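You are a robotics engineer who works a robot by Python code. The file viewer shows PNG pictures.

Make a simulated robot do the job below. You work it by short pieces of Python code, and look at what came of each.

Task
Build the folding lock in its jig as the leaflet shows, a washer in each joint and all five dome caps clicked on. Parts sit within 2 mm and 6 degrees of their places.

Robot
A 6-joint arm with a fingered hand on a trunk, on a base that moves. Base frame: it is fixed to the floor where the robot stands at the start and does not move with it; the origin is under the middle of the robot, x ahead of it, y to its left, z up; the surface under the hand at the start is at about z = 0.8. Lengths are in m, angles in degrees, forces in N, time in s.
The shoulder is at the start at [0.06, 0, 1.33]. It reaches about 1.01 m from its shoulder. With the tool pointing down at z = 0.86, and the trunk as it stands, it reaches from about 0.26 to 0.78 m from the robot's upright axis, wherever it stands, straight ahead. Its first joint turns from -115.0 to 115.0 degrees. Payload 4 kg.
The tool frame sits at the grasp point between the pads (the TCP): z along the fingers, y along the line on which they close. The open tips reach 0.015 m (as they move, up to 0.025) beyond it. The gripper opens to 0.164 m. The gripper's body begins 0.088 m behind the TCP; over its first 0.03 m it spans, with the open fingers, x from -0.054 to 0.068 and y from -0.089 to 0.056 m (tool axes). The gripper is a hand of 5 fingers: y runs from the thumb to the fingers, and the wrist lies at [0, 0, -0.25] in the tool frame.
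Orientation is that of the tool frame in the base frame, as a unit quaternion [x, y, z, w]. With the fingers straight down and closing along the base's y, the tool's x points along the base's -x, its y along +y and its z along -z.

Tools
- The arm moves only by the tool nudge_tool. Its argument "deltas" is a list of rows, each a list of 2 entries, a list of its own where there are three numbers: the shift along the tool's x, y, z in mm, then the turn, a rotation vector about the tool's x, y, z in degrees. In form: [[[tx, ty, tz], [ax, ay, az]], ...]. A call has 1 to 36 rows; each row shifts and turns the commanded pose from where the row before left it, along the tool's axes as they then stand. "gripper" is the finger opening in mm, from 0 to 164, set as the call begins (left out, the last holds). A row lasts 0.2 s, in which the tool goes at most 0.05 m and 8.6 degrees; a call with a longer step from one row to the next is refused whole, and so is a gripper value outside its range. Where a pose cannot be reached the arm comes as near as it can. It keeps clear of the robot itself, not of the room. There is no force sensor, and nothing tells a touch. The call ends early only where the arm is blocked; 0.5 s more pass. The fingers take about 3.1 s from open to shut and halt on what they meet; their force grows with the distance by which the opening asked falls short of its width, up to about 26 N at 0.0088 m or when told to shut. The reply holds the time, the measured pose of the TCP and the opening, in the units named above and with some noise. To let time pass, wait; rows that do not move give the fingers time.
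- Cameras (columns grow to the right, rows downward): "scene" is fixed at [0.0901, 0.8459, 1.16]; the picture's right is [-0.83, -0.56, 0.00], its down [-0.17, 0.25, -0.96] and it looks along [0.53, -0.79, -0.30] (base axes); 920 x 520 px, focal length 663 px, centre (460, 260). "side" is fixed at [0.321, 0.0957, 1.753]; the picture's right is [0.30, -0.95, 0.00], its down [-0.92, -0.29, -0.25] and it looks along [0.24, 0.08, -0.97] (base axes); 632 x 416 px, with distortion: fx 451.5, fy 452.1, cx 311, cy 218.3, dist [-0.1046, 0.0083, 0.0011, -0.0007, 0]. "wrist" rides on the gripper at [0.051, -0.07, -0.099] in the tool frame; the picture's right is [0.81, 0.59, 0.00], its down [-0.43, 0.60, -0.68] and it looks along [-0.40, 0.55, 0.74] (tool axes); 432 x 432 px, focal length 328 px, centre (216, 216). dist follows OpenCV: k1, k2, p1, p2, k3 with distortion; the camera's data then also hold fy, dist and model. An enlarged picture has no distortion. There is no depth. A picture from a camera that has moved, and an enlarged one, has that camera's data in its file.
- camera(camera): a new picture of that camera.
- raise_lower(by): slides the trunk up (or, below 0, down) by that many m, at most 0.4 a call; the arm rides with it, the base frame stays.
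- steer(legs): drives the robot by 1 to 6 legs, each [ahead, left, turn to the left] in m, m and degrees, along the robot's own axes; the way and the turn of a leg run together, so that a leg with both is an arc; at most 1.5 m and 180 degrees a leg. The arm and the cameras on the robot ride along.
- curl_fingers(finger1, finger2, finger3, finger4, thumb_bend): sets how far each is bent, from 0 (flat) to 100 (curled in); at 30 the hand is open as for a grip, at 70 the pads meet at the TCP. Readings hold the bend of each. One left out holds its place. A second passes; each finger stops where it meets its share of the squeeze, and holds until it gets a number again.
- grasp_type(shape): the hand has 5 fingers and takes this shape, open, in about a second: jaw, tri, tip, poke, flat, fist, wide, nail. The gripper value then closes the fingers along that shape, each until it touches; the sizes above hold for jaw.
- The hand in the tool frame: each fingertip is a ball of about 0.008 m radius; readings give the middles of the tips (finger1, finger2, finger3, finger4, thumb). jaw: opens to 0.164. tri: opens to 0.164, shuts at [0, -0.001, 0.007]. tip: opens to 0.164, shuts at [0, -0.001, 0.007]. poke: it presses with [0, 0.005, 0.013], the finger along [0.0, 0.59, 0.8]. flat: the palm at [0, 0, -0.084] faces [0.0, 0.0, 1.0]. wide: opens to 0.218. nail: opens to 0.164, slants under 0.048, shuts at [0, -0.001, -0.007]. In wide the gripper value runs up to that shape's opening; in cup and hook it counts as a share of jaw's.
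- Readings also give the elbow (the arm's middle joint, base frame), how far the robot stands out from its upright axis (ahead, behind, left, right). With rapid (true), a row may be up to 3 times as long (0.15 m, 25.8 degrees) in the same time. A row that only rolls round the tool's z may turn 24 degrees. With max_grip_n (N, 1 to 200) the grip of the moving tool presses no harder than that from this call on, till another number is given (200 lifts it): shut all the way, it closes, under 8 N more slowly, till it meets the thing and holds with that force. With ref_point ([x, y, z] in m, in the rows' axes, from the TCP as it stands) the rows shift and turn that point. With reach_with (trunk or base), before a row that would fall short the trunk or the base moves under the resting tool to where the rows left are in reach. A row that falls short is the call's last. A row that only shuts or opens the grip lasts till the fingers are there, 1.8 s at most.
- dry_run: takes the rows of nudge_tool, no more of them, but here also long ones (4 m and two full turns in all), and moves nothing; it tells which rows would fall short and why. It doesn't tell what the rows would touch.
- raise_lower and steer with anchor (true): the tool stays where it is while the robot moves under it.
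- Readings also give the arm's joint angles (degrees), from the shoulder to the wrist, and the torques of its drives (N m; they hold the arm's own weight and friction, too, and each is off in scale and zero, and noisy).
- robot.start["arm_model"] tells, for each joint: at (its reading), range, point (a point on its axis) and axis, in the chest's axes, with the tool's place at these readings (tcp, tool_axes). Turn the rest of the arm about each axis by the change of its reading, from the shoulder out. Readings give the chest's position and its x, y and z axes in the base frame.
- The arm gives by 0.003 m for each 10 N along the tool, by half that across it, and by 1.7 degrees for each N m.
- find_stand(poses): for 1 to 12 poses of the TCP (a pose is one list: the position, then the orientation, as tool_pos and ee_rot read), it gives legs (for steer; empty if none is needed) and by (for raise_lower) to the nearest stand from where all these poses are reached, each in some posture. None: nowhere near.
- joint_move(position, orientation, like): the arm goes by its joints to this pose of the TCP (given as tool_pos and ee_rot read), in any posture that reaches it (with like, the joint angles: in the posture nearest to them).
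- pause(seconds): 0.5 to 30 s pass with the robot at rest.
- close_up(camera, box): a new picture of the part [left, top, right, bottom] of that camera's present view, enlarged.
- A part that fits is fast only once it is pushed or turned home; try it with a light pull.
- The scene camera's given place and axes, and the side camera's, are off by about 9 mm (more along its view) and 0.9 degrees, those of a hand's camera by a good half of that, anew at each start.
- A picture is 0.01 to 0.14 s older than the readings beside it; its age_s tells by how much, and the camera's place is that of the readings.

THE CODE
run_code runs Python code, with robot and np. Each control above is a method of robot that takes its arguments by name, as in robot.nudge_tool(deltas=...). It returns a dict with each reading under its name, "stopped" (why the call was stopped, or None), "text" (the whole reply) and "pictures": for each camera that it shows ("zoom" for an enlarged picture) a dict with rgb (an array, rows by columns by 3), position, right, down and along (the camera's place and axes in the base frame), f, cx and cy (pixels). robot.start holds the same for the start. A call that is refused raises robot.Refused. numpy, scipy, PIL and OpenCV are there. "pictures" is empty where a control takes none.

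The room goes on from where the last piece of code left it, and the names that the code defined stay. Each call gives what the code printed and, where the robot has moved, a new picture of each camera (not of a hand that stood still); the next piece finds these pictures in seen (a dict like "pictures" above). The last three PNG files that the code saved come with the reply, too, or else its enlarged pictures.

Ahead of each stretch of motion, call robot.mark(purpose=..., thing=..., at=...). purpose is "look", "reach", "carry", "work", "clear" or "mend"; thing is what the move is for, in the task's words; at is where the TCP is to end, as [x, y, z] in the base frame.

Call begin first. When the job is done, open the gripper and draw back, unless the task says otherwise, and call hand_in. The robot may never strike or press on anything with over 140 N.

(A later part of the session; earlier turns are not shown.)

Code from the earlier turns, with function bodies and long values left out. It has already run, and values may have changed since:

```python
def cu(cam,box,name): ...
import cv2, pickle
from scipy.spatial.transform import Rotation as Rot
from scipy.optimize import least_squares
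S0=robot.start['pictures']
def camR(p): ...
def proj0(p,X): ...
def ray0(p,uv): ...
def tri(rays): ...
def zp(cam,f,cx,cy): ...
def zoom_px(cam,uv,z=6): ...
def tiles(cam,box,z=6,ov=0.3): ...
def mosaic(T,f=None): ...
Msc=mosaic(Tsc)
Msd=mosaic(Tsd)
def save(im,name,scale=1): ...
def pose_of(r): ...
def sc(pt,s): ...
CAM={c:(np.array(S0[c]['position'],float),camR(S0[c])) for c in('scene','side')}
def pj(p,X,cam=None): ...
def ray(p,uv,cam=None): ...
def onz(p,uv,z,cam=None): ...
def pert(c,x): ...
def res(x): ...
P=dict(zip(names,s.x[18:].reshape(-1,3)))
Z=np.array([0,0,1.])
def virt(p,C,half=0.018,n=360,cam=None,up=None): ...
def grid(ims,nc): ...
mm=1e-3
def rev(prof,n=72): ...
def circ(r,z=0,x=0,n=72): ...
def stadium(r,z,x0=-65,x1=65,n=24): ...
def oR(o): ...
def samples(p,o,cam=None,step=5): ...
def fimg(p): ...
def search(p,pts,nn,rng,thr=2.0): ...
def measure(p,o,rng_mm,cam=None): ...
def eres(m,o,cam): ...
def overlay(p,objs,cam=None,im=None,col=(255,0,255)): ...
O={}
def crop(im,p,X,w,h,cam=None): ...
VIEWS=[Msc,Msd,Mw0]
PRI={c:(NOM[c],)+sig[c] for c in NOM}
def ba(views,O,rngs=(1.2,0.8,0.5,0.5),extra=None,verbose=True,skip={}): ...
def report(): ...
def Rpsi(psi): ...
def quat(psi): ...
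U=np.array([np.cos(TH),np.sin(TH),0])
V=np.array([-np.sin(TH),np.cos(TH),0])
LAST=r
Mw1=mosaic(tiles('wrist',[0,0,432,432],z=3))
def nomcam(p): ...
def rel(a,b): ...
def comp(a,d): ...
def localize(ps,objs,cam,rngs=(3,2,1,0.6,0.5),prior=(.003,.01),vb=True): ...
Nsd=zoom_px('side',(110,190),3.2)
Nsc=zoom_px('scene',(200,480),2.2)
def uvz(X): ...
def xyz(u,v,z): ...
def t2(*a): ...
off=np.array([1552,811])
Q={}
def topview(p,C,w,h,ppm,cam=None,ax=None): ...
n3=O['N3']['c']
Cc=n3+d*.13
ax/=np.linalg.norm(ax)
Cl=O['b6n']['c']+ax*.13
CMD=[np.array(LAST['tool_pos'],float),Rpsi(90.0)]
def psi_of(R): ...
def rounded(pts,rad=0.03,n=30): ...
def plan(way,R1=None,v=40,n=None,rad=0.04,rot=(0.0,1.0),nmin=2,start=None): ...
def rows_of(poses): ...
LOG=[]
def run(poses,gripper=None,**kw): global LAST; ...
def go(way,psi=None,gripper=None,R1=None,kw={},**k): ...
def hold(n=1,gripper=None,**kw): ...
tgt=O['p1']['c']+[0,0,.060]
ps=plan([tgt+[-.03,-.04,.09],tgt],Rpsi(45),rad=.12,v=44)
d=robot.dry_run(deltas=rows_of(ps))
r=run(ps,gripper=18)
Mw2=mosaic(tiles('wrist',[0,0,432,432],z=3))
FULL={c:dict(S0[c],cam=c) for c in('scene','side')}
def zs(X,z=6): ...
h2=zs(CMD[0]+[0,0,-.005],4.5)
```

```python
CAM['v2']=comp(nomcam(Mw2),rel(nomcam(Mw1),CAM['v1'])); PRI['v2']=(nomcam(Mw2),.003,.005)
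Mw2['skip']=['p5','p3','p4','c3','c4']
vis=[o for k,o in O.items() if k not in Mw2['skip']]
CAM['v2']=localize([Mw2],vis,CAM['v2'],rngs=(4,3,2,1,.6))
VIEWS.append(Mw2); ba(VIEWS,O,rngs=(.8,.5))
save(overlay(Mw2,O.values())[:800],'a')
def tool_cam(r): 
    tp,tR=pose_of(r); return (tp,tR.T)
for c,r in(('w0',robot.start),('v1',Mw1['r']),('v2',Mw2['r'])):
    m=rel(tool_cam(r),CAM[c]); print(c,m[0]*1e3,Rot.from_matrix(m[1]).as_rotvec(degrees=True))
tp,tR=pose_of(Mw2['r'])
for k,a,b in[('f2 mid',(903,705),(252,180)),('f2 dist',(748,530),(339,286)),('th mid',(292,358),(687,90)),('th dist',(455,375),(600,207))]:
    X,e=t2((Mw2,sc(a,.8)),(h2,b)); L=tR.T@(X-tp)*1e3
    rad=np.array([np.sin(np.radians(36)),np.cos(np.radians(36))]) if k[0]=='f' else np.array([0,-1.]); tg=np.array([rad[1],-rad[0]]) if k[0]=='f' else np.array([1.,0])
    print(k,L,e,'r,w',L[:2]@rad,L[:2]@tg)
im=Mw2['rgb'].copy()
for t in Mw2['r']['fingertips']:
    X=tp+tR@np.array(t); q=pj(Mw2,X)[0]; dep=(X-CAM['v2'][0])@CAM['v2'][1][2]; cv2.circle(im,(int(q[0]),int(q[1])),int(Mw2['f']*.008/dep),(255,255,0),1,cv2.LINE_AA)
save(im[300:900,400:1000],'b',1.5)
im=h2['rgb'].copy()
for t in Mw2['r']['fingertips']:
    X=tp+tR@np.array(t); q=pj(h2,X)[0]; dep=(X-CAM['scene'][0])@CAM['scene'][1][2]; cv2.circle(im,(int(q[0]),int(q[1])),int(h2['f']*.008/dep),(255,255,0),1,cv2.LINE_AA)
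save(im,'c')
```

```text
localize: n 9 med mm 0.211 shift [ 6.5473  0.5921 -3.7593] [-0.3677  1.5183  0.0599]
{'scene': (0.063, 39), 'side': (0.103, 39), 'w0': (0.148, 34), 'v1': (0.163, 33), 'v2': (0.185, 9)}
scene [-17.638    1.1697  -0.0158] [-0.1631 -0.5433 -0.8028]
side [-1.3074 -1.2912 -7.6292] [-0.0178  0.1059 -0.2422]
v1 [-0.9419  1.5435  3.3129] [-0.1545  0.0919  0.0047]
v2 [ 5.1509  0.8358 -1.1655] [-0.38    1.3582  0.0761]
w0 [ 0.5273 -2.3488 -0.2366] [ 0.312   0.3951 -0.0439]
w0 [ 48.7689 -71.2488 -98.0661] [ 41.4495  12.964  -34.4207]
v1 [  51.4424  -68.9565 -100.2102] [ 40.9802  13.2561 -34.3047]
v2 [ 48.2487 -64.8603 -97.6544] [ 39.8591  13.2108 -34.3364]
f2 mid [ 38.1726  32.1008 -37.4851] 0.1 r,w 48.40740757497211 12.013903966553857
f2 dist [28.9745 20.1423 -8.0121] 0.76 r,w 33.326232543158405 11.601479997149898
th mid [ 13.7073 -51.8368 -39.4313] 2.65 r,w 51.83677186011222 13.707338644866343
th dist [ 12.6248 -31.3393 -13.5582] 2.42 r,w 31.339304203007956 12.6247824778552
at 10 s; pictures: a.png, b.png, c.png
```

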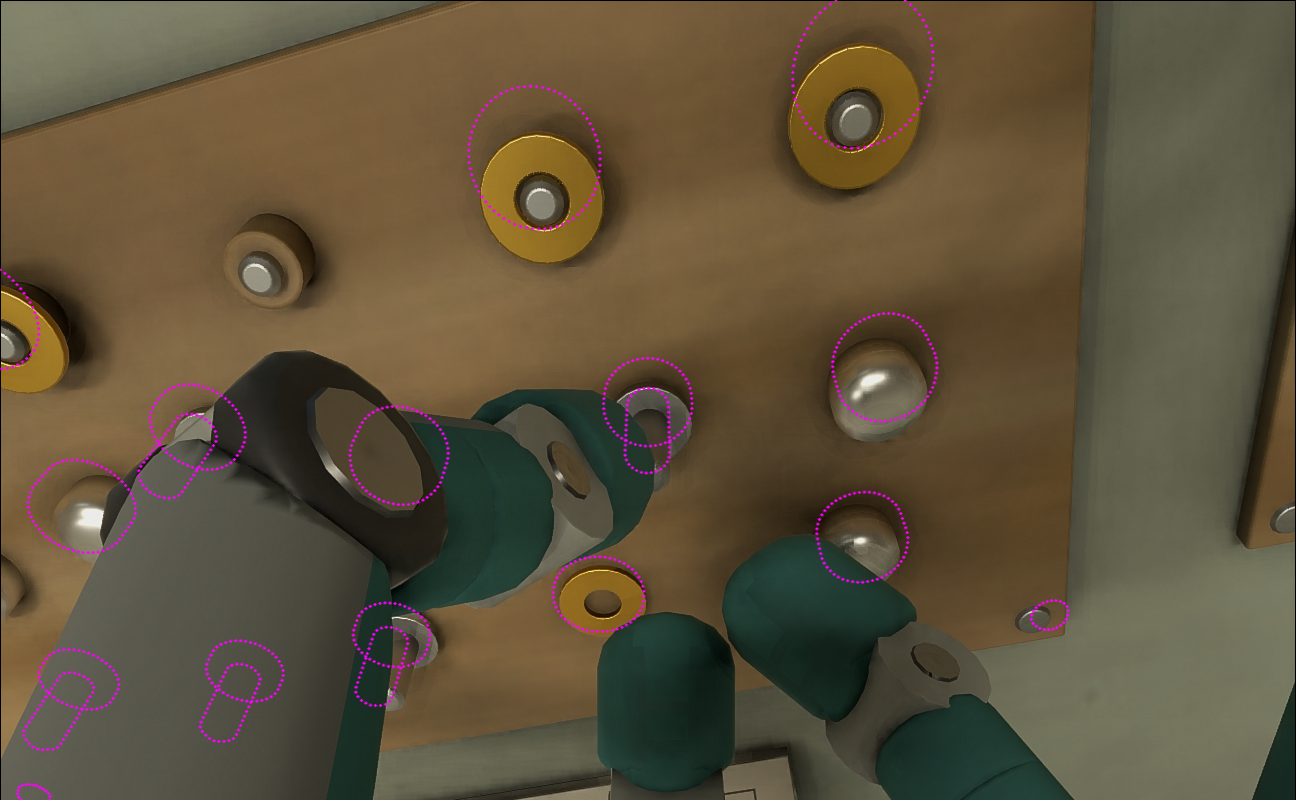

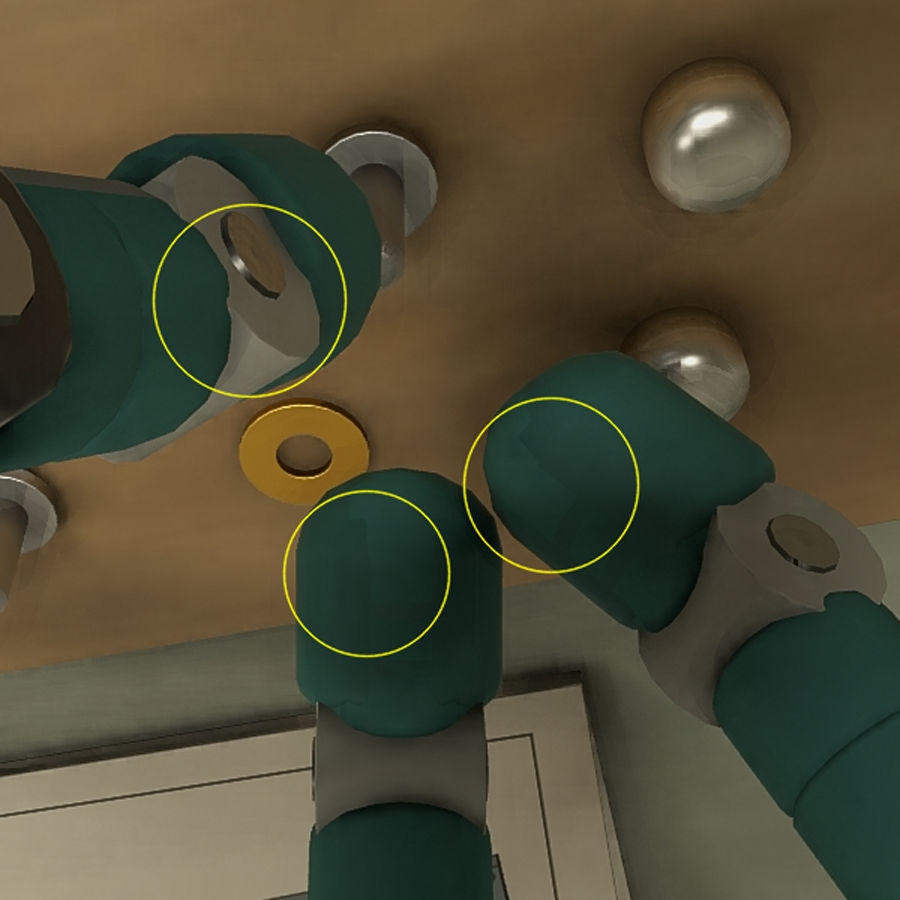

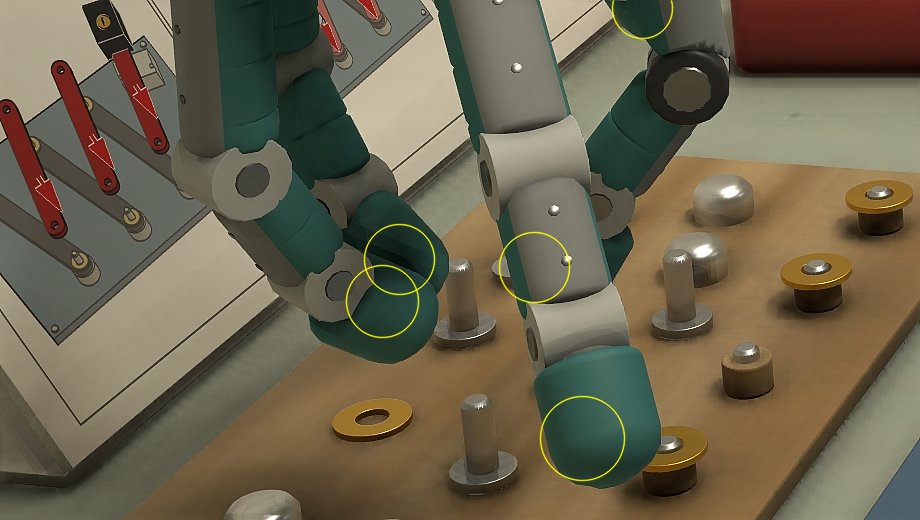

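```python
def pnp(p,pts,cam,prior=(.01,.02)):
    f=lambda x:np.r_[np.concatenate([pj(p,X,pert(cam,x))[0]-uv for X,uv in pts])/2,x[:3]/prior[0],x[3:]/prior[1]]
    s=least_squares(f,np.zeros(6),x_scale=1e-3); print('pnp',np.round(s.fun[:-6]*2,1)); return pert(cam,s.x)
c=pnp(Mw2,[(O['w1']['c']+[0,0,.0015],(855,117)),(O['w2']['c']+[0,0,.0015],(542,199)),(O['w5']['c']+[0,0,.0015],(603,600)),(O['P_fl']['c']+[0,0,.001],(1033,620)),(O['p1']['c']+[0,0,.003],(654,424)),(O['c2']['c']+[0,0,.005],(878,390))],nomcam(Mw2))
CAM['v2']=localize([Mw2],vis,c,rngs=(1.5,1,.6))
ba(VIEWS,O,rngs=(.8,.5))
save(overlay(Mw2,O.values())[:800],'a')
for c,r in(('w0',robot.start),('v1',Mw1['r']),('v2',Mw2['r'])):
    m=rel(tool_cam(r),CAM[c]); print(c,m[0]*1e3,Rot.from_matrix(m[1]).as_rotvec(degrees=True))
tp,tR=pose_of(Mw2['r'])
HC={}
for k,a,b in[('f2 mid',(903,705),(252,180)),('f2 dist',(748,530),(339,286)),('th mid',(292,358),(687,90)),('th dist',(455,375),(600,207))]:
    X,e=t2((Mw2,sc(a,.8)),(h2,b)); L=tR.T@(X-tp)*1e3; HC[k]=X
    rad=np.array([np.sin(np.radians(36)),np.cos(np.radians(36))]) if k[0]=='f' else np.array([0,-1.]); tg=np.array([rad[1],-rad[0]]) if k[0]=='f' else np.array([1.,0])
    print(k,L,e,'r,w',L[:2]@rad,L[:2]@tg)
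def draw_tips(p,tp,tR,tips,cam=None,im=None):
    cam=cam if cam is not None else CAM[p['cam']]; im=p['rgb'].copy() if im is None else im
    for t in tips:
        X=tp+tR@np.array(t); q=pj(p,X,cam)[0]; dep=(X-cam[0])@cam[1][2]
        if dep>.03 and np.abs(q).max()<5000: cv2.circle(im,(int(q[0]),int(q[1])),int(p['f']*.008/dep),(255,255,0),1,cv2.LINE_AA)
    return im
save(draw_tips(Mw2,tp,tR,Mw2['r']['fingertips'])[300:900,400:1000],'b',1.5)
save(draw_tips(h2,tp,tR,Mw2['r']['fingertips']),'c')
```

```text
pnp [-0.1  0.3  2.1 -0.6 -0.1  0.5  2.1 -1.5 -3.5 -1.  -0.7  2.1]
localize: n 10 med mm 0.103 shift [-0.6425  0.3965 -1.2621] [-0.0932 -0.1485 -0.0071]
{'scene': (0.06, 39), 'side': (0.106, 39), 'w0': (0.147, 34), 'v1': (0.163, 33), 'v2': (0.067, 10)}
scene [-13.6379   2.968   -0.6186] [-0.1604 -0.5366 -0.9125]
side [ 1.1871 -1.2742 -8.4764] [ 0.0382  0.0916 -0.3458]
v1 [1.3596 2.0275 2.3024] [-0.1272  0.0762 -0.1111]
v2 [-1.0039 -0.7678  1.0284] [-0.0104  0.1104  0.0067]
w0 [ 2.7569 -1.6831 -1.0571] [ 0.3156  0.406  -0.1562]
w0 [ 46.5377 -70.5831 -97.25  ] [ 41.4408  12.9945 -34.5319]
v1 [ 49.1389 -68.4725 -99.2044] [ 41.0025  13.3058 -34.4136]
v2 [ 51.4931 -70.349  -99.8026] [ 41.1514  13.4884 -34.3626]
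f2 mid [ 39.902   34.2152 -38.1209] 0.1 r,w 51.13444646913688 12.17018039241141
f2 dist [29.8031 21.9773 -7.8118] 0.18 r,w 35.29779546801743 11.193308706855984
th mid [ 13.0204 -51.8793 -38.1817] 0.37 r,w 51.879324503337926 13.020385784805105
th dist [ 12.2195 -30.6408 -12.3474] 0.09 r,w 30.640816710544584 12.219477948484418
at 10 s; pictures: a.png, b.png, c.png
```

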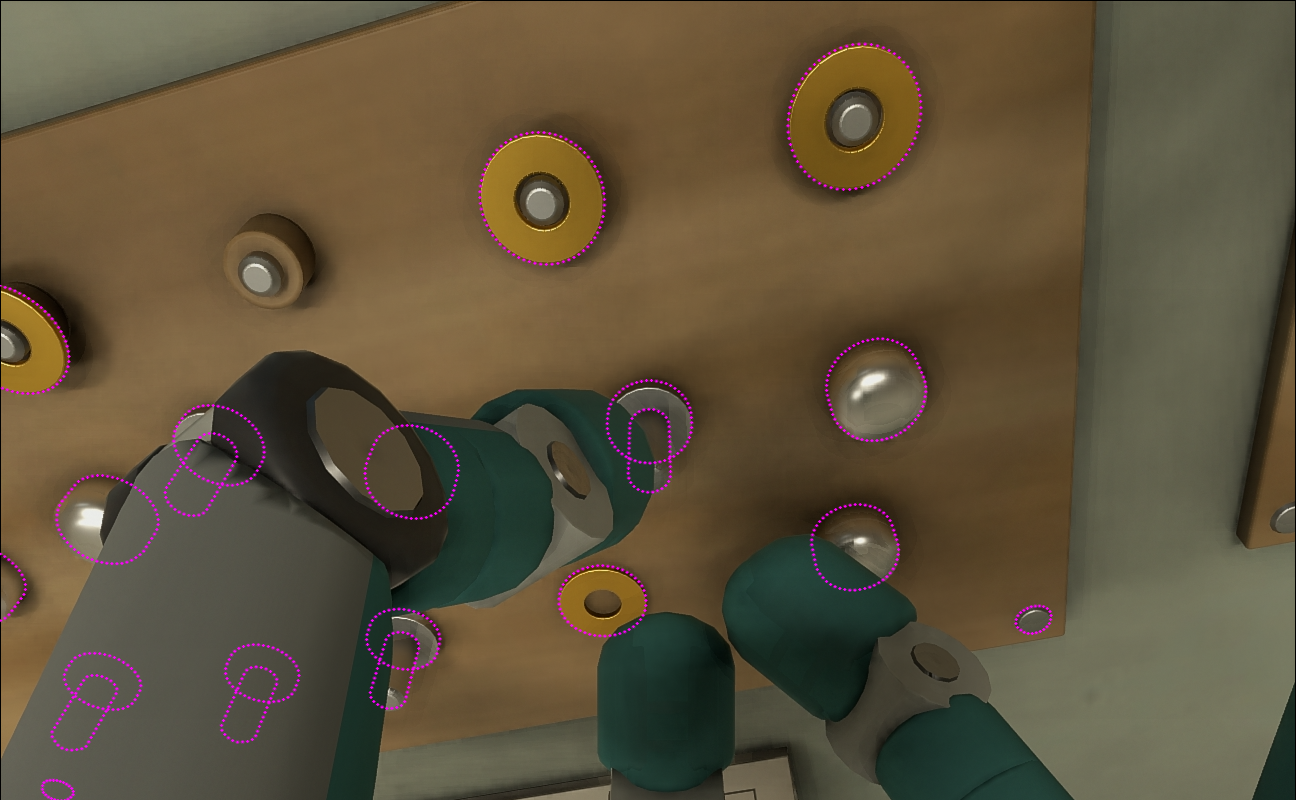

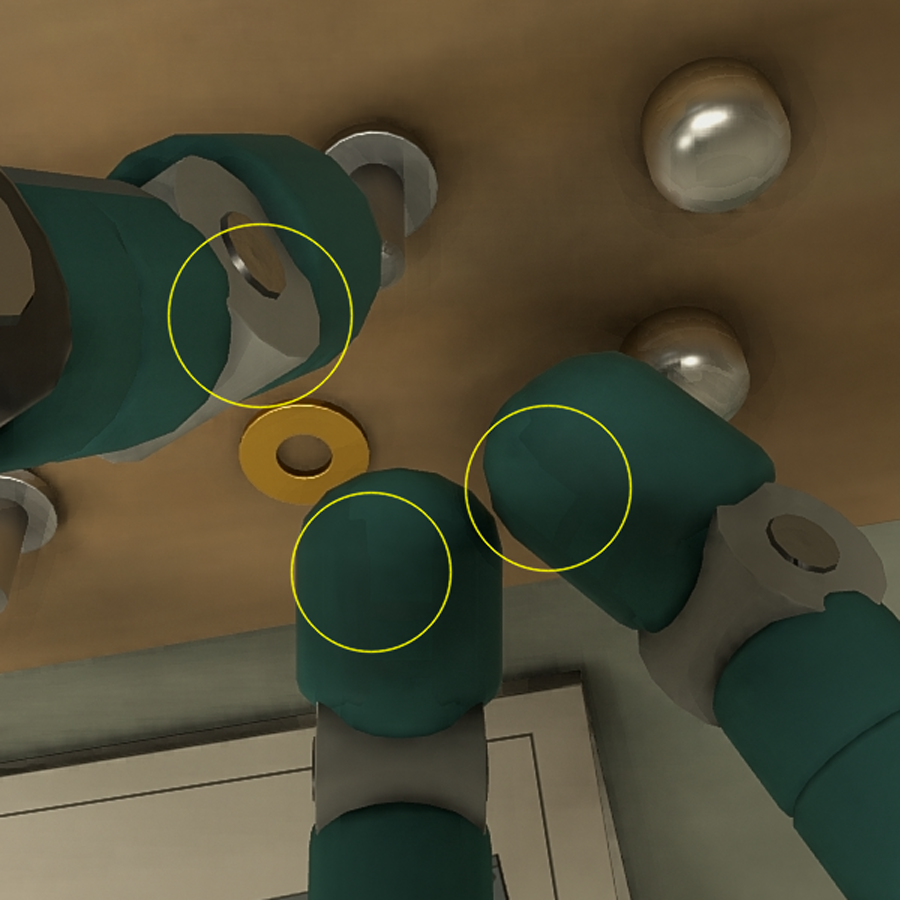

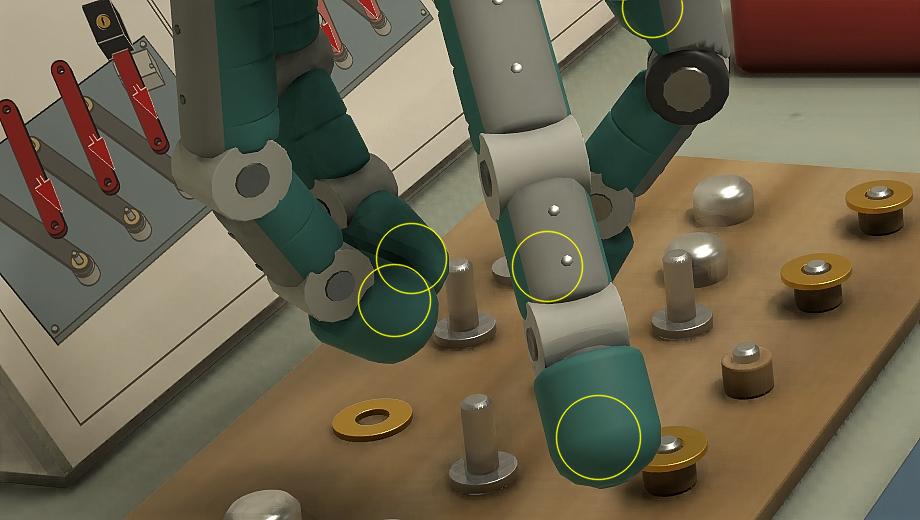

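```python
tp,tR=pose_of(Mw2['r']); tp_true=tp+tR@np.array([3.65,0.1,1.0])*mm
mR=Rot.from_rotvec([41.15,13.40,-34.39],degrees=True).as_matrix()
tR_true=CAM['v2'][1].T@mR
MOUNT=rel((tp_true,tR_true.T),CAM['v2']); print(MOUNT[0]*1e3)
def tool_from_cam(c):
    R=c[1].T@MOUNT[1]; return c[0]-R@MOUNT[0],R
def cam_from_tool(p,R): return comp((p,R.T),MOUNT)
POLY=np.array([(0,580),(70,420),(85,375),(155,325),(225,265),(275,275),(330,315),(385,305),(490,298),(500,435),(400,500),(325,510),(305,640),(640,620),(690,500),(780,495),(900,640),(960,680),(1037,520),(1037,1037),(0,1037)])/1037*432
def add_mask(p,poly=None):
    fimg(p); q=((POLY if poly is None else poly)-216)/328.4*p['f']+[p['cx'],p['cy']]
    m=np.zeros(p['_m'].shape,np.uint8); cv2.fillPoly(m,[q.astype(np.int32)],1); p['_m']|=m>0
def coarse(p,objs,cam,span=4,zs_=(-2,-1,0,1,2)):
    im=cv2.GaussianBlur(fimg(p),(0,0),1.5); gx=cv2.Sobel(im,-1,1,0)/8; gy=cv2.Sobel(im,-1,0,1)/8; m=cv2.dilate(p['_m'].astype(np.uint8),np.ones((11,11)))>0; gx[m]=0;gy[m]=0
    H,W=m.shape; Xs=[];Ns=[]
    for o in objs:
        if (o['c']-cam[0])@cam[1][2]<.04: continue
        L,q,n=samples(p,o,cam); ok=(q[:,0]>0)&(q[:,0]<W)&(q[:,1]>0)&(q[:,1]<H); Xs.append((L@oR(o).T+o['c'])[ok]);Ns.append(n[ok])
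    X=np.vstack(Xs);N=np.vstack(Ns); best=(-1,None)
    for dz in zs_:
        for dx in np.arange(-span,span+.01,.4):
            for dy in np.arange(-span,span+.01,.4):
                d=np.array([dx,dy,dz])*mm; q=np.clip(pj(p,X,(cam[0]+d,cam[1])),0,[W-1,H-1]).astype(int)
                s=np.minimum(np.linalg.norm(gx[q[:,1],q[:,0]]*N[:,:1]+gy[q[:,1],q[:,0]]*N[:,1:],axis=1),10).mean()
                if s>best[0]: best=(s,d)
    return (cam[0]+best[1],cam[1])
OFF=[tp_true-tp]   # model minus reading
ACT=[tp_true,tR_true]; HIST=[(CMD[0].copy(),CMD[1].copy(),tp_true,tR_true,tp)]
NV=[10]; WV=[]
def where(skip=(),poly=None,show=None):
    p=mosaic(tiles('wrist',[0,0,432,360],z=3,ov=.15)); NV[0]+=1; p['cam']='v%d'%NV[0]; add_mask(p,poly)
    tp,tR=pose_of(LAST); objs=[o for k,o in O.items() if k not in skip and not o.get('held')]
    c=coarse(p,objs,cam_from_tool(tp+OFF[0],tR))
    c=localize([p],objs,c,rngs=(1,.7,.5,.4),prior=(.002,.003)); CAM[p['cam']]=c
    ACT[0],ACT[1]=tool_from_cam(c); OFF[0]=ACT[0]-tp; HIST.append((CMD[0].copy(),CMD[1].copy(),ACT[0].copy(),ACT[1].copy(),tp))
    print('tool',ACT[0],'act-cmd',np.round((ACT[0]-CMD[0])*1e3,2),'rot',np.round(np.degrees(Rot.from_matrix(ACT[1]@CMD[1].T).as_rotvec()),2),'act-read',np.round(OFF[0]*1e3,2))
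    WV[:]=[p]
    return p
print('act-cmd',(ACT[0]-CMD[0])*1e3,np.degrees(Rot.from_matrix(ACT[1]@CMD[1].T).as_rotvec()))
GP=0.0145  # pad height over the pin's foot
def cmd_for(Xloc,Xw,Rw=None):
    "command that puts the tool-frame point Xloc at Xw with the tool at Rw, given the present error"
    E=ACT[1]@CMD[1].T; Rw=ACT[1] if Rw is None else Rw
    return Xw-Rw@Xloc-(ACT[0]-CMD[0]), E.T@Rw
pc,Rc=cmd_for(np.array([0,0,.0063]),O['p1']['c']+[0,0,GP],Rpsi(45))
print(pc-CMD[0])
r=go([pc+[0,0,.018],pc],R1=Rc,v=14,rot=(0,.6))
p=where(); save(draw_tips(p,*ACT,LAST['fingertips'],im=overlay(p,O.values()))[:900],'a')
save(zs(O['p1']['c']+[0,0,.012]),'b')
```

```text
[  47.6857  -70.4996 -100.8417]
act-cmd [-3.5462  2.6326 -3.0648] [-0.1584  0.3635  0.1775]
[ 0.0044 -0.0021 -0.0365]
t 10.9 rows 5 stopped None | tcp [0.598  0.4594 0.8285] meas-cmd [-0.1 -0.1 -0.3] rot [-0.11  0.47  0.26] open 0.019
localize: n 9 med mm 0.053 shift [-0.0168  0.0386 -0.3975] [ 0.0153 -0.113   0.1215]
tool [0.5956 0.4615 0.8263] act-cmd [-2.45  2.02 -2.49] rot [-0.1   0.36  0.38] act-read [-2.38  2.08 -2.21]
at 11 s; pictures: scene, wrist, side, a.png, b.png
```

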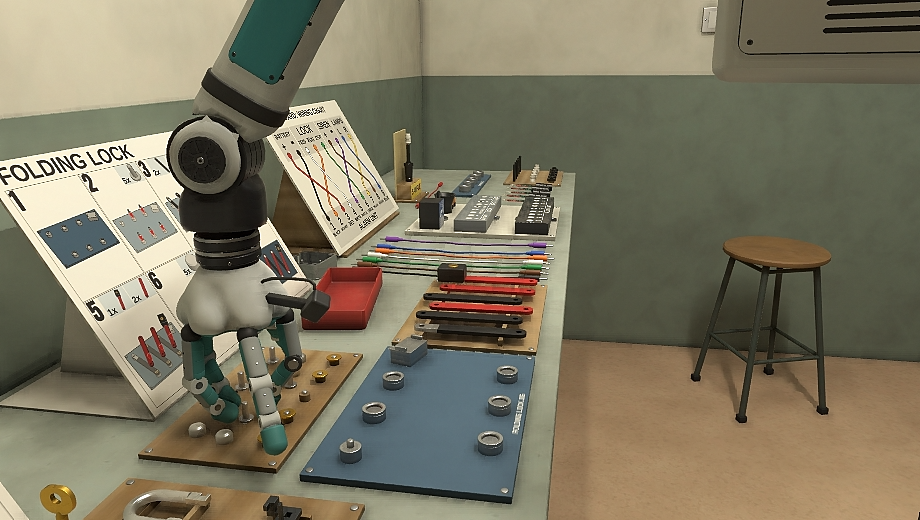

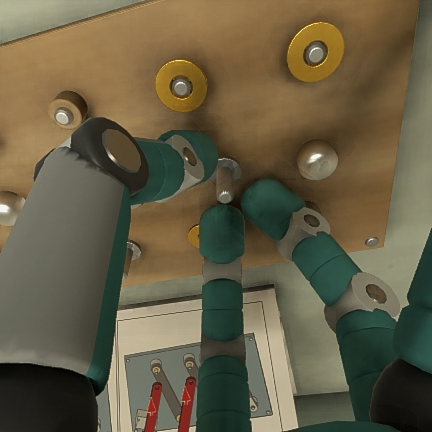

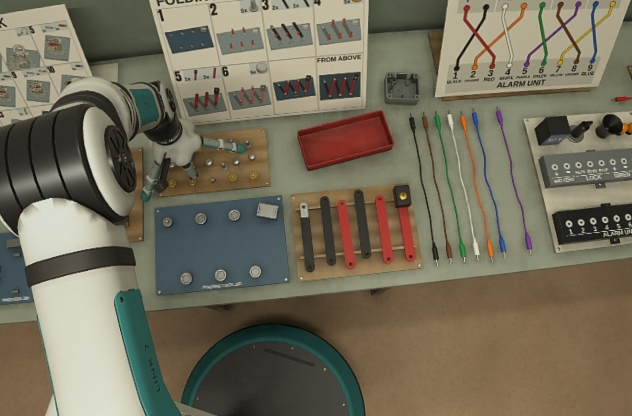

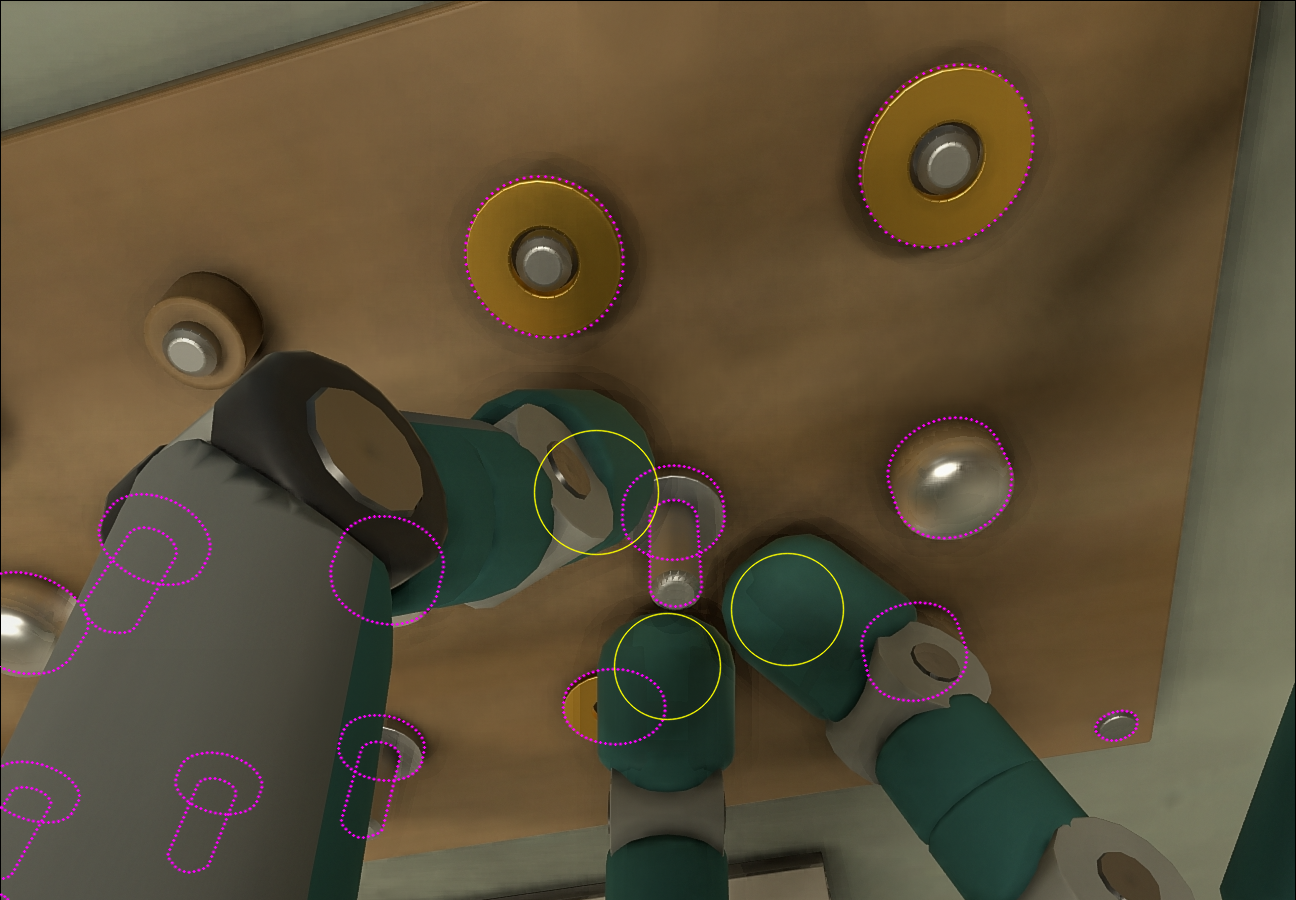

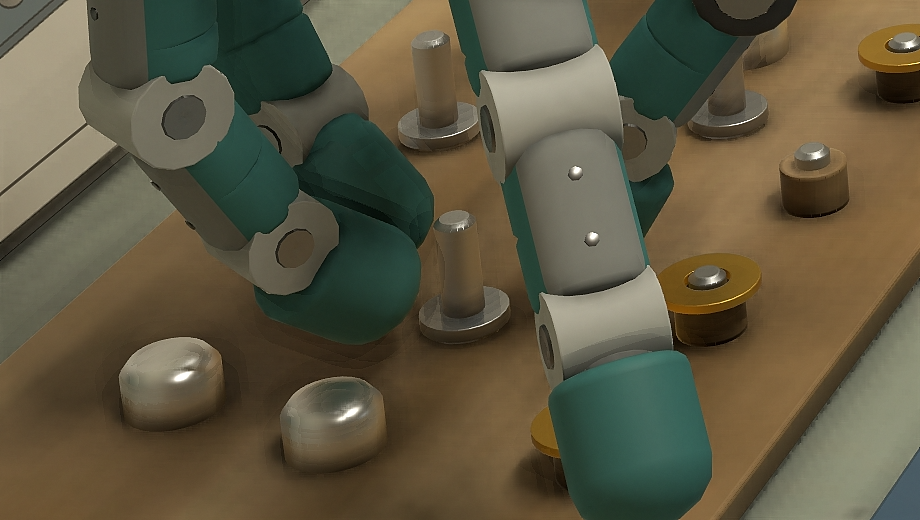

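```python
def fit_obj(ps,o,free=('x','y','z'),rngs=(1.5,1,.6,.5),prior=None,vb=True):
    o=dict(o); c0=dict(o); pr=dict(x=.003,y=.003,z=.002,yaw=.03,rx=.05,ry=.05); pr.update(prior or {})
    def op(o,d):
        q=dict(o); q['c']=o['c'].copy()
        for k,v in zip(free,d):
            if k in 'xyz': q['c']['xyz'.index(k)]+=v
            else: q[k]=o.get(k,0)+v
        return q
    def val(o): return np.array([o['c']['xyz'.index(k)] if k in 'xyz' else o.get(k,0) for k in free])
    w0=1/np.array([pr[k] for k in free])**2
    for rg in rngs:
        M=[m for m in(measure(p,o,rg) for p in ps) if m]
        if not M: print('no edges'); return o
        for it in range(3):
            A=np.diag(w0); b=-w0*(val(o)-val(c0)); rs=[]
            for m in M:
                cam=CAM[m['p']['cam']]; r=eres(m,o,cam); J=np.array([(eres(m,op(o,np.eye(len(free))[j]*1e-6),cam)-r)/1e-6 for j in range(len(free))]).T
                sg=np.hypot(.35,max(.08,rg*.2)*m['ppm']); w=1/(1+(r/sg/1.5)**2)/sg**2*min(1,15/len(r)); A+=J.T@(J*w[:,None]); b-=J.T@(w*r); rs.append((len(r),round(float(np.median(np.abs(r))/m['ppm']),3)))
            o=op(o,np.linalg.solve(A,b))
    if vb:
        sc_=np.array([1e3 if k in 'xyz' else 57.3 for k in free]); print('fit',o['t'],free,'moved',np.round((val(o)-val(c0))*sc_,2),'sd',np.round(np.sqrt(np.diag(np.linalg.inv(A)))*sc_,2),rs)
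    return o
def in_tool(X): return ACT[1].T@(X-ACT[0])
def vshow(p,objs,C,half=.025,n=450,up=None):
    v=virt(p,C,half,n,up=up); return overlay(v,objs,cam=v['camv'])
print(O['p1']['c'],in_tool(O['p1']['c']+[0,0,GP])*1e3)
pc,Rc=cmd_for(np.array([0,0,.0063]),O['p1']['c']+[0,0,GP]); pc[2]=CMD[0][2]
r=run([(pc,CMD[1].copy())]*4,gripper=0,max_grip_n=7); print(r['fingertips'])
p=where(skip=['p1']); s=zs(O['p1']['c']+[0,0,.012])
o=fit_obj([p,s],O['p1'],free=('x','y','z','rx','ry')); print(in_tool(o['c'])*1e3)
save(grid([vshow(p,[o],o['c']+[0,0,.01]),vshow(s,[o],o['c']+[0,0,.01])],2),'a')
```

```text
[0.5945 0.4621 0.8049] [ 1.2074 -0.3424  6.8753]
t 12.2 rows 4 stopped None | tcp [0.5967 0.4599 0.8277] meas-cmd [-0.3 -0.2 -1.1] rot [-0.11  0.47  0.26] open 0.0027
[[0.1082, -0.0349, -0.0061], [0.0051, 0.0072, 0.0067], [-0.006, 0.0086, 0.0072], [-0.1075, -0.035, -0.0063], [-0.0007, -0.009, 0.0055]]
localize: n 7 med mm 0.057 shift [ 0.0515 -0.0245 -0.6144] [ 0.0105 -0.1314  0.1048]
tool [0.5942 0.4621 0.8261] act-cmd [-2.8   2.06 -2.71] rot [-0.1   0.34  0.36] act-read [-2.53  2.23 -1.63]
fit pin ('x', 'y', 'z', 'rx', 'ry') moved [-0.59 -0.34  0.97  3.    1.38] sd [0.08 0.06 0.07 0.39 0.69] [(40, 0.171), (50, 0.076)]
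[-0.0924 -0.4531 20.1856]
at 12 s; pictures: scene, wrist, side, a.png
```

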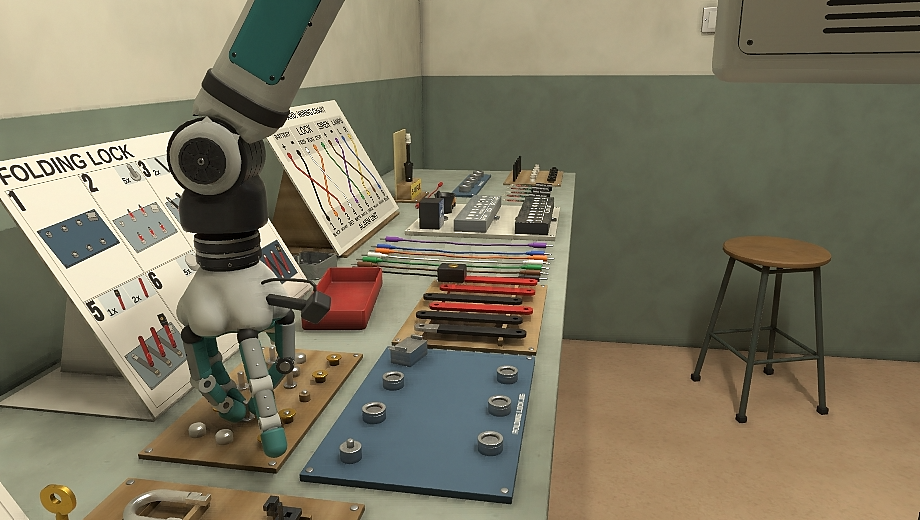

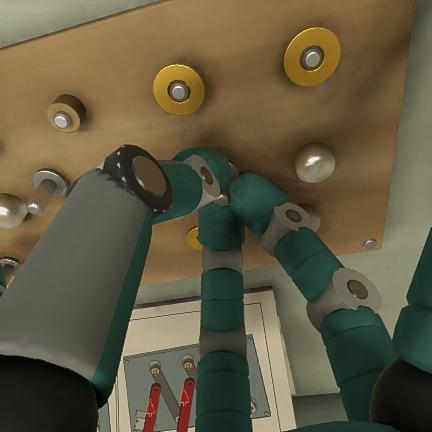

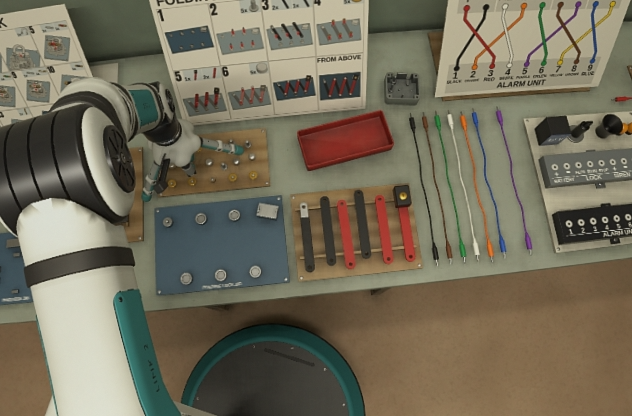

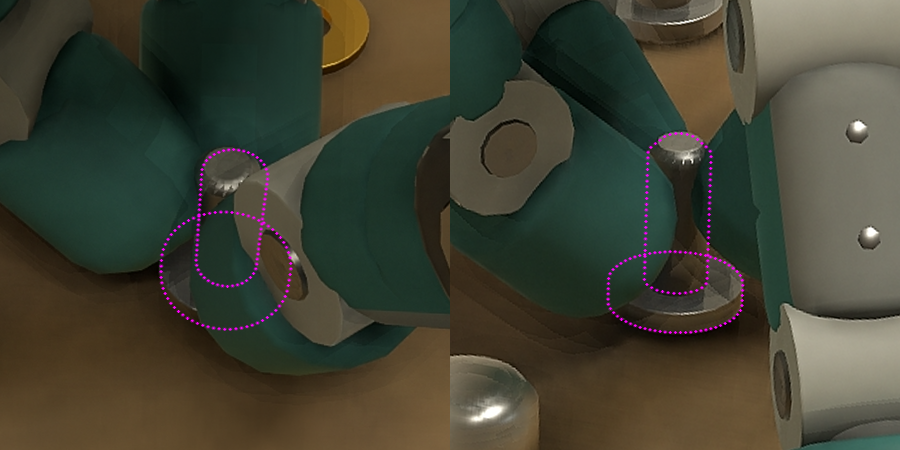

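```python
HELD={}
def grab(k,o):
    O[k].update(o); O[k]['held']=True; HELD.clear(); HELD.update(k=k,L=in_tool(o['c']),R=ACT[1].T@oR(o))
def set_pose(o,c,R):
    z=R[:,2]; tilt=np.cross(Z,z); s=np.linalg.norm(tilt); tilt=tilt/s*np.arcsin(s) if s>1e-9 else tilt
    Ry=Rot.from_rotvec(tilt).as_matrix().T@R; q=dict(o); q.update(c=c,rx=tilt[0],ry=tilt[1],yaw=np.arctan2(Ry[1,0],Ry[0,0])); return q
def held_now(): return set_pose(O[HELD['k']],ACT[0]+ACT[1]@HELD['L'],ACT[1]@HELD['R'])
grab('p1',o)
def carry(pc,Rc,top,v=42,lift=None,gripper=None,rad=.035,rot=(.1,.9),kw={}):
    a=CMD[0].copy(); a[2]=top if lift is None else lift; b=pc.copy(); b[2]=top
    return go([a,b,pc],R1=Rc,v=v,rad=rad,rot=rot,gripper=gripper,kw=kw)
pc,Rc=cmd_for(HELD['L'],O['N1']['c']+[0,0,.006],Rpsi(45))
robot.mark(purpose='carry',thing='rivet pin',at=(pc-[0,0,.009]).round(4).tolist())
r=carry(pc,Rc,0.885); print(r['fingertips'])
p=where(); s=zs(O['N1']['c']+[0,0,.01])
o=fit_obj([p,s],held_now(),free=('x','y','z','rx','ry')); print(in_tool(o['c'])*1e3,(o['c']-O['N1']['c'])*1e3,np.degrees([o['rx'],o['ry']]))
save(grid([vshow(q,[o,O['N1']],o['c']+[0,0,.003],n=550) for q in(p,s)],2),'a'); save(overlay(p,[x for x in O.values() if not x.get('held')]),'b',.7)
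```

```text
t 14.9 rows 12 stopped None | tcp [0.3556 0.3716 0.8474] meas-cmd [-1.4 -1.9 -0.3] rot [-0.04  0.19  0.08] open 0.0033
[[0.0891, -0.0287, 0.0051], [0.0051, 0.0072, 0.0067], [-0.0056, 0.0084, 0.0065], [-0.0962, -0.0311, 0.0016], [-0.0007, -0.009, 0.0055]]
localize: n 2 med mm 0.061 shift [ 0.9765  0.1311 -1.3395] [-0.0241  0.0461  0.0107]
tool [0.3532 0.3739 0.8464] act-cmd [-3.87  0.49 -1.39] rot [-0.07  0.23  0.09] act-read [-2.43  2.34 -1.05]
fit pin ('x', 'y', 'z', 'rx', 'ry') moved [ 0.33  0.11  0.4   0.48 -0.34] sd [0.06 0.06 0.07 0.3  0.59] [(29, 0.107), (34, 0.136)]
[-0.2479 -0.1403 19.784 ] [-0.7065 -1.4467  7.7173] [3.4727 0.9468]
at 15 s; pictures: scene, wrist, side, a.png, b.png
```

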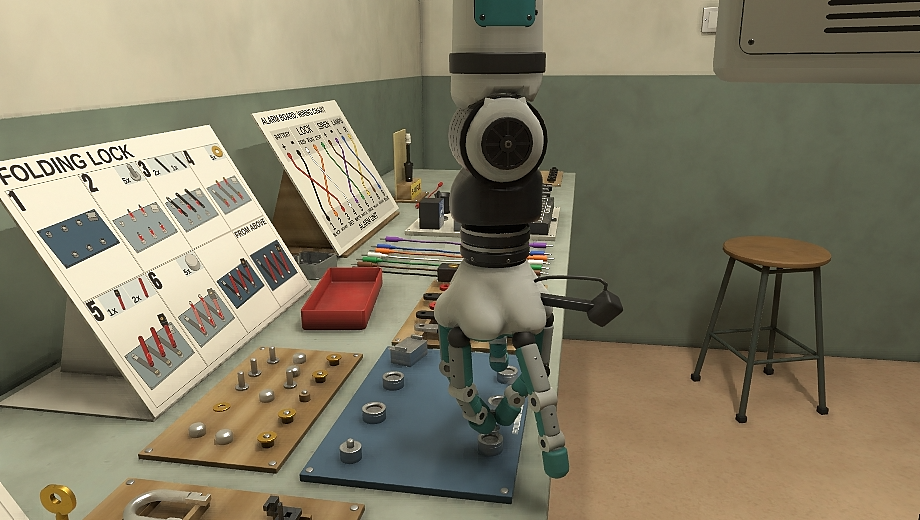

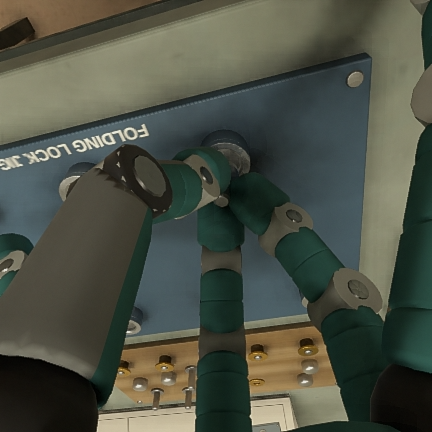

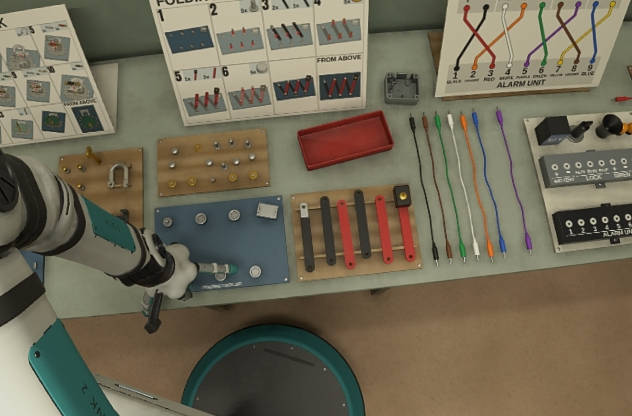

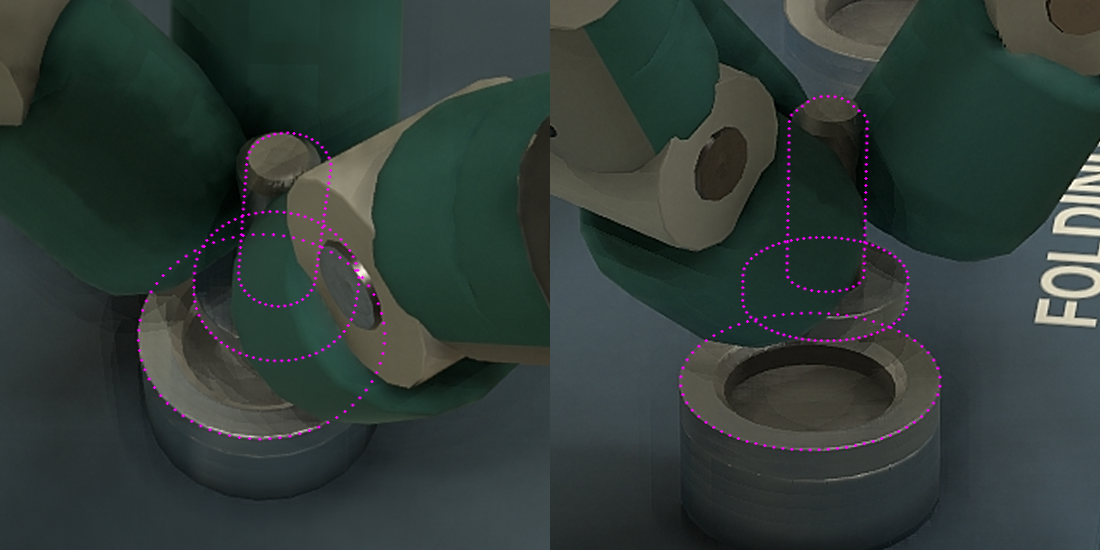

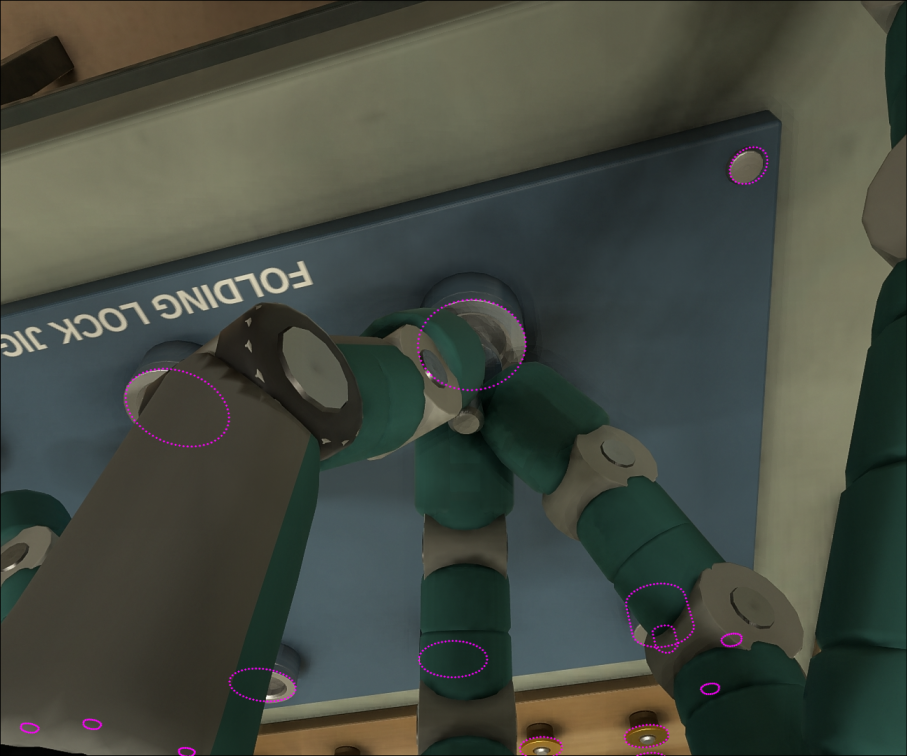

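```python
grab('p1',o)
pc,Rc=cmd_for(HELD['L'],O['N1']['c']+[0,0,-.0027])
r=go([pc+[0,0,.006],pc],n=4,rad=.003,kw=dict(max_grip_n=12)); print(r['fingertips'],r['bend'])
p=where(); s=zs(O['N1']['c']+[0,0,.01])
o=fit_obj([p,s],held_now(),free=('x','y','z','rx','ry')); print(in_tool(o['c'])*1e3,(o['c']-O['N1']['c'])*1e3,np.degrees([o['rx'],o['ry']]))
save(grid([vshow(q,ob,o['c']+[0,0,.006],n=500) for ob in([o,O['N1']],[]) for q in(p,s)],2),'a')
```

```text
t 16.0 rows 4 stopped None | tcp [0.3562 0.3742 0.8376] meas-cmd [-1.5 -0.7  0.3] rot [-0.04  0.19  0.08] open 0.0027
[[0.0891, -0.0287, 0.0051], [0.006, 0.0064, 0.0062], [-0.0057, 0.0072, 0.0066], [-0.0962, -0.0311, 0.0016], [0.0006, -0.0079, 0.0055]] [27.0, 70.0, 69.0, 19.0, 69.0]
localize: n 2 med mm 0.107 shift [-0.057   0.0325 -0.3039] [ 0.0198  0.0196 -0.0101]
tool [0.3529 0.3754 0.8382] act-cmd [-4.87  0.49  0.9 ] rot [-0.02  0.21  0.07] act-read [-3.32  1.19  0.62]
fit pin ('x', 'y', 'z', 'rx', 'ry') moved [-0.63  0.27  0.39  1.85  2.08] sd [0.07 0.07 0.07 0.39 0.5 ] [(29, 0.184), (25, 0.103)]
[ 0.391  -0.3951 19.3977] [-1.6174  0.2951 -0.0247] [5.3631 3.0014]
at 16 s; pictures: scene, wrist, side, a.png
```

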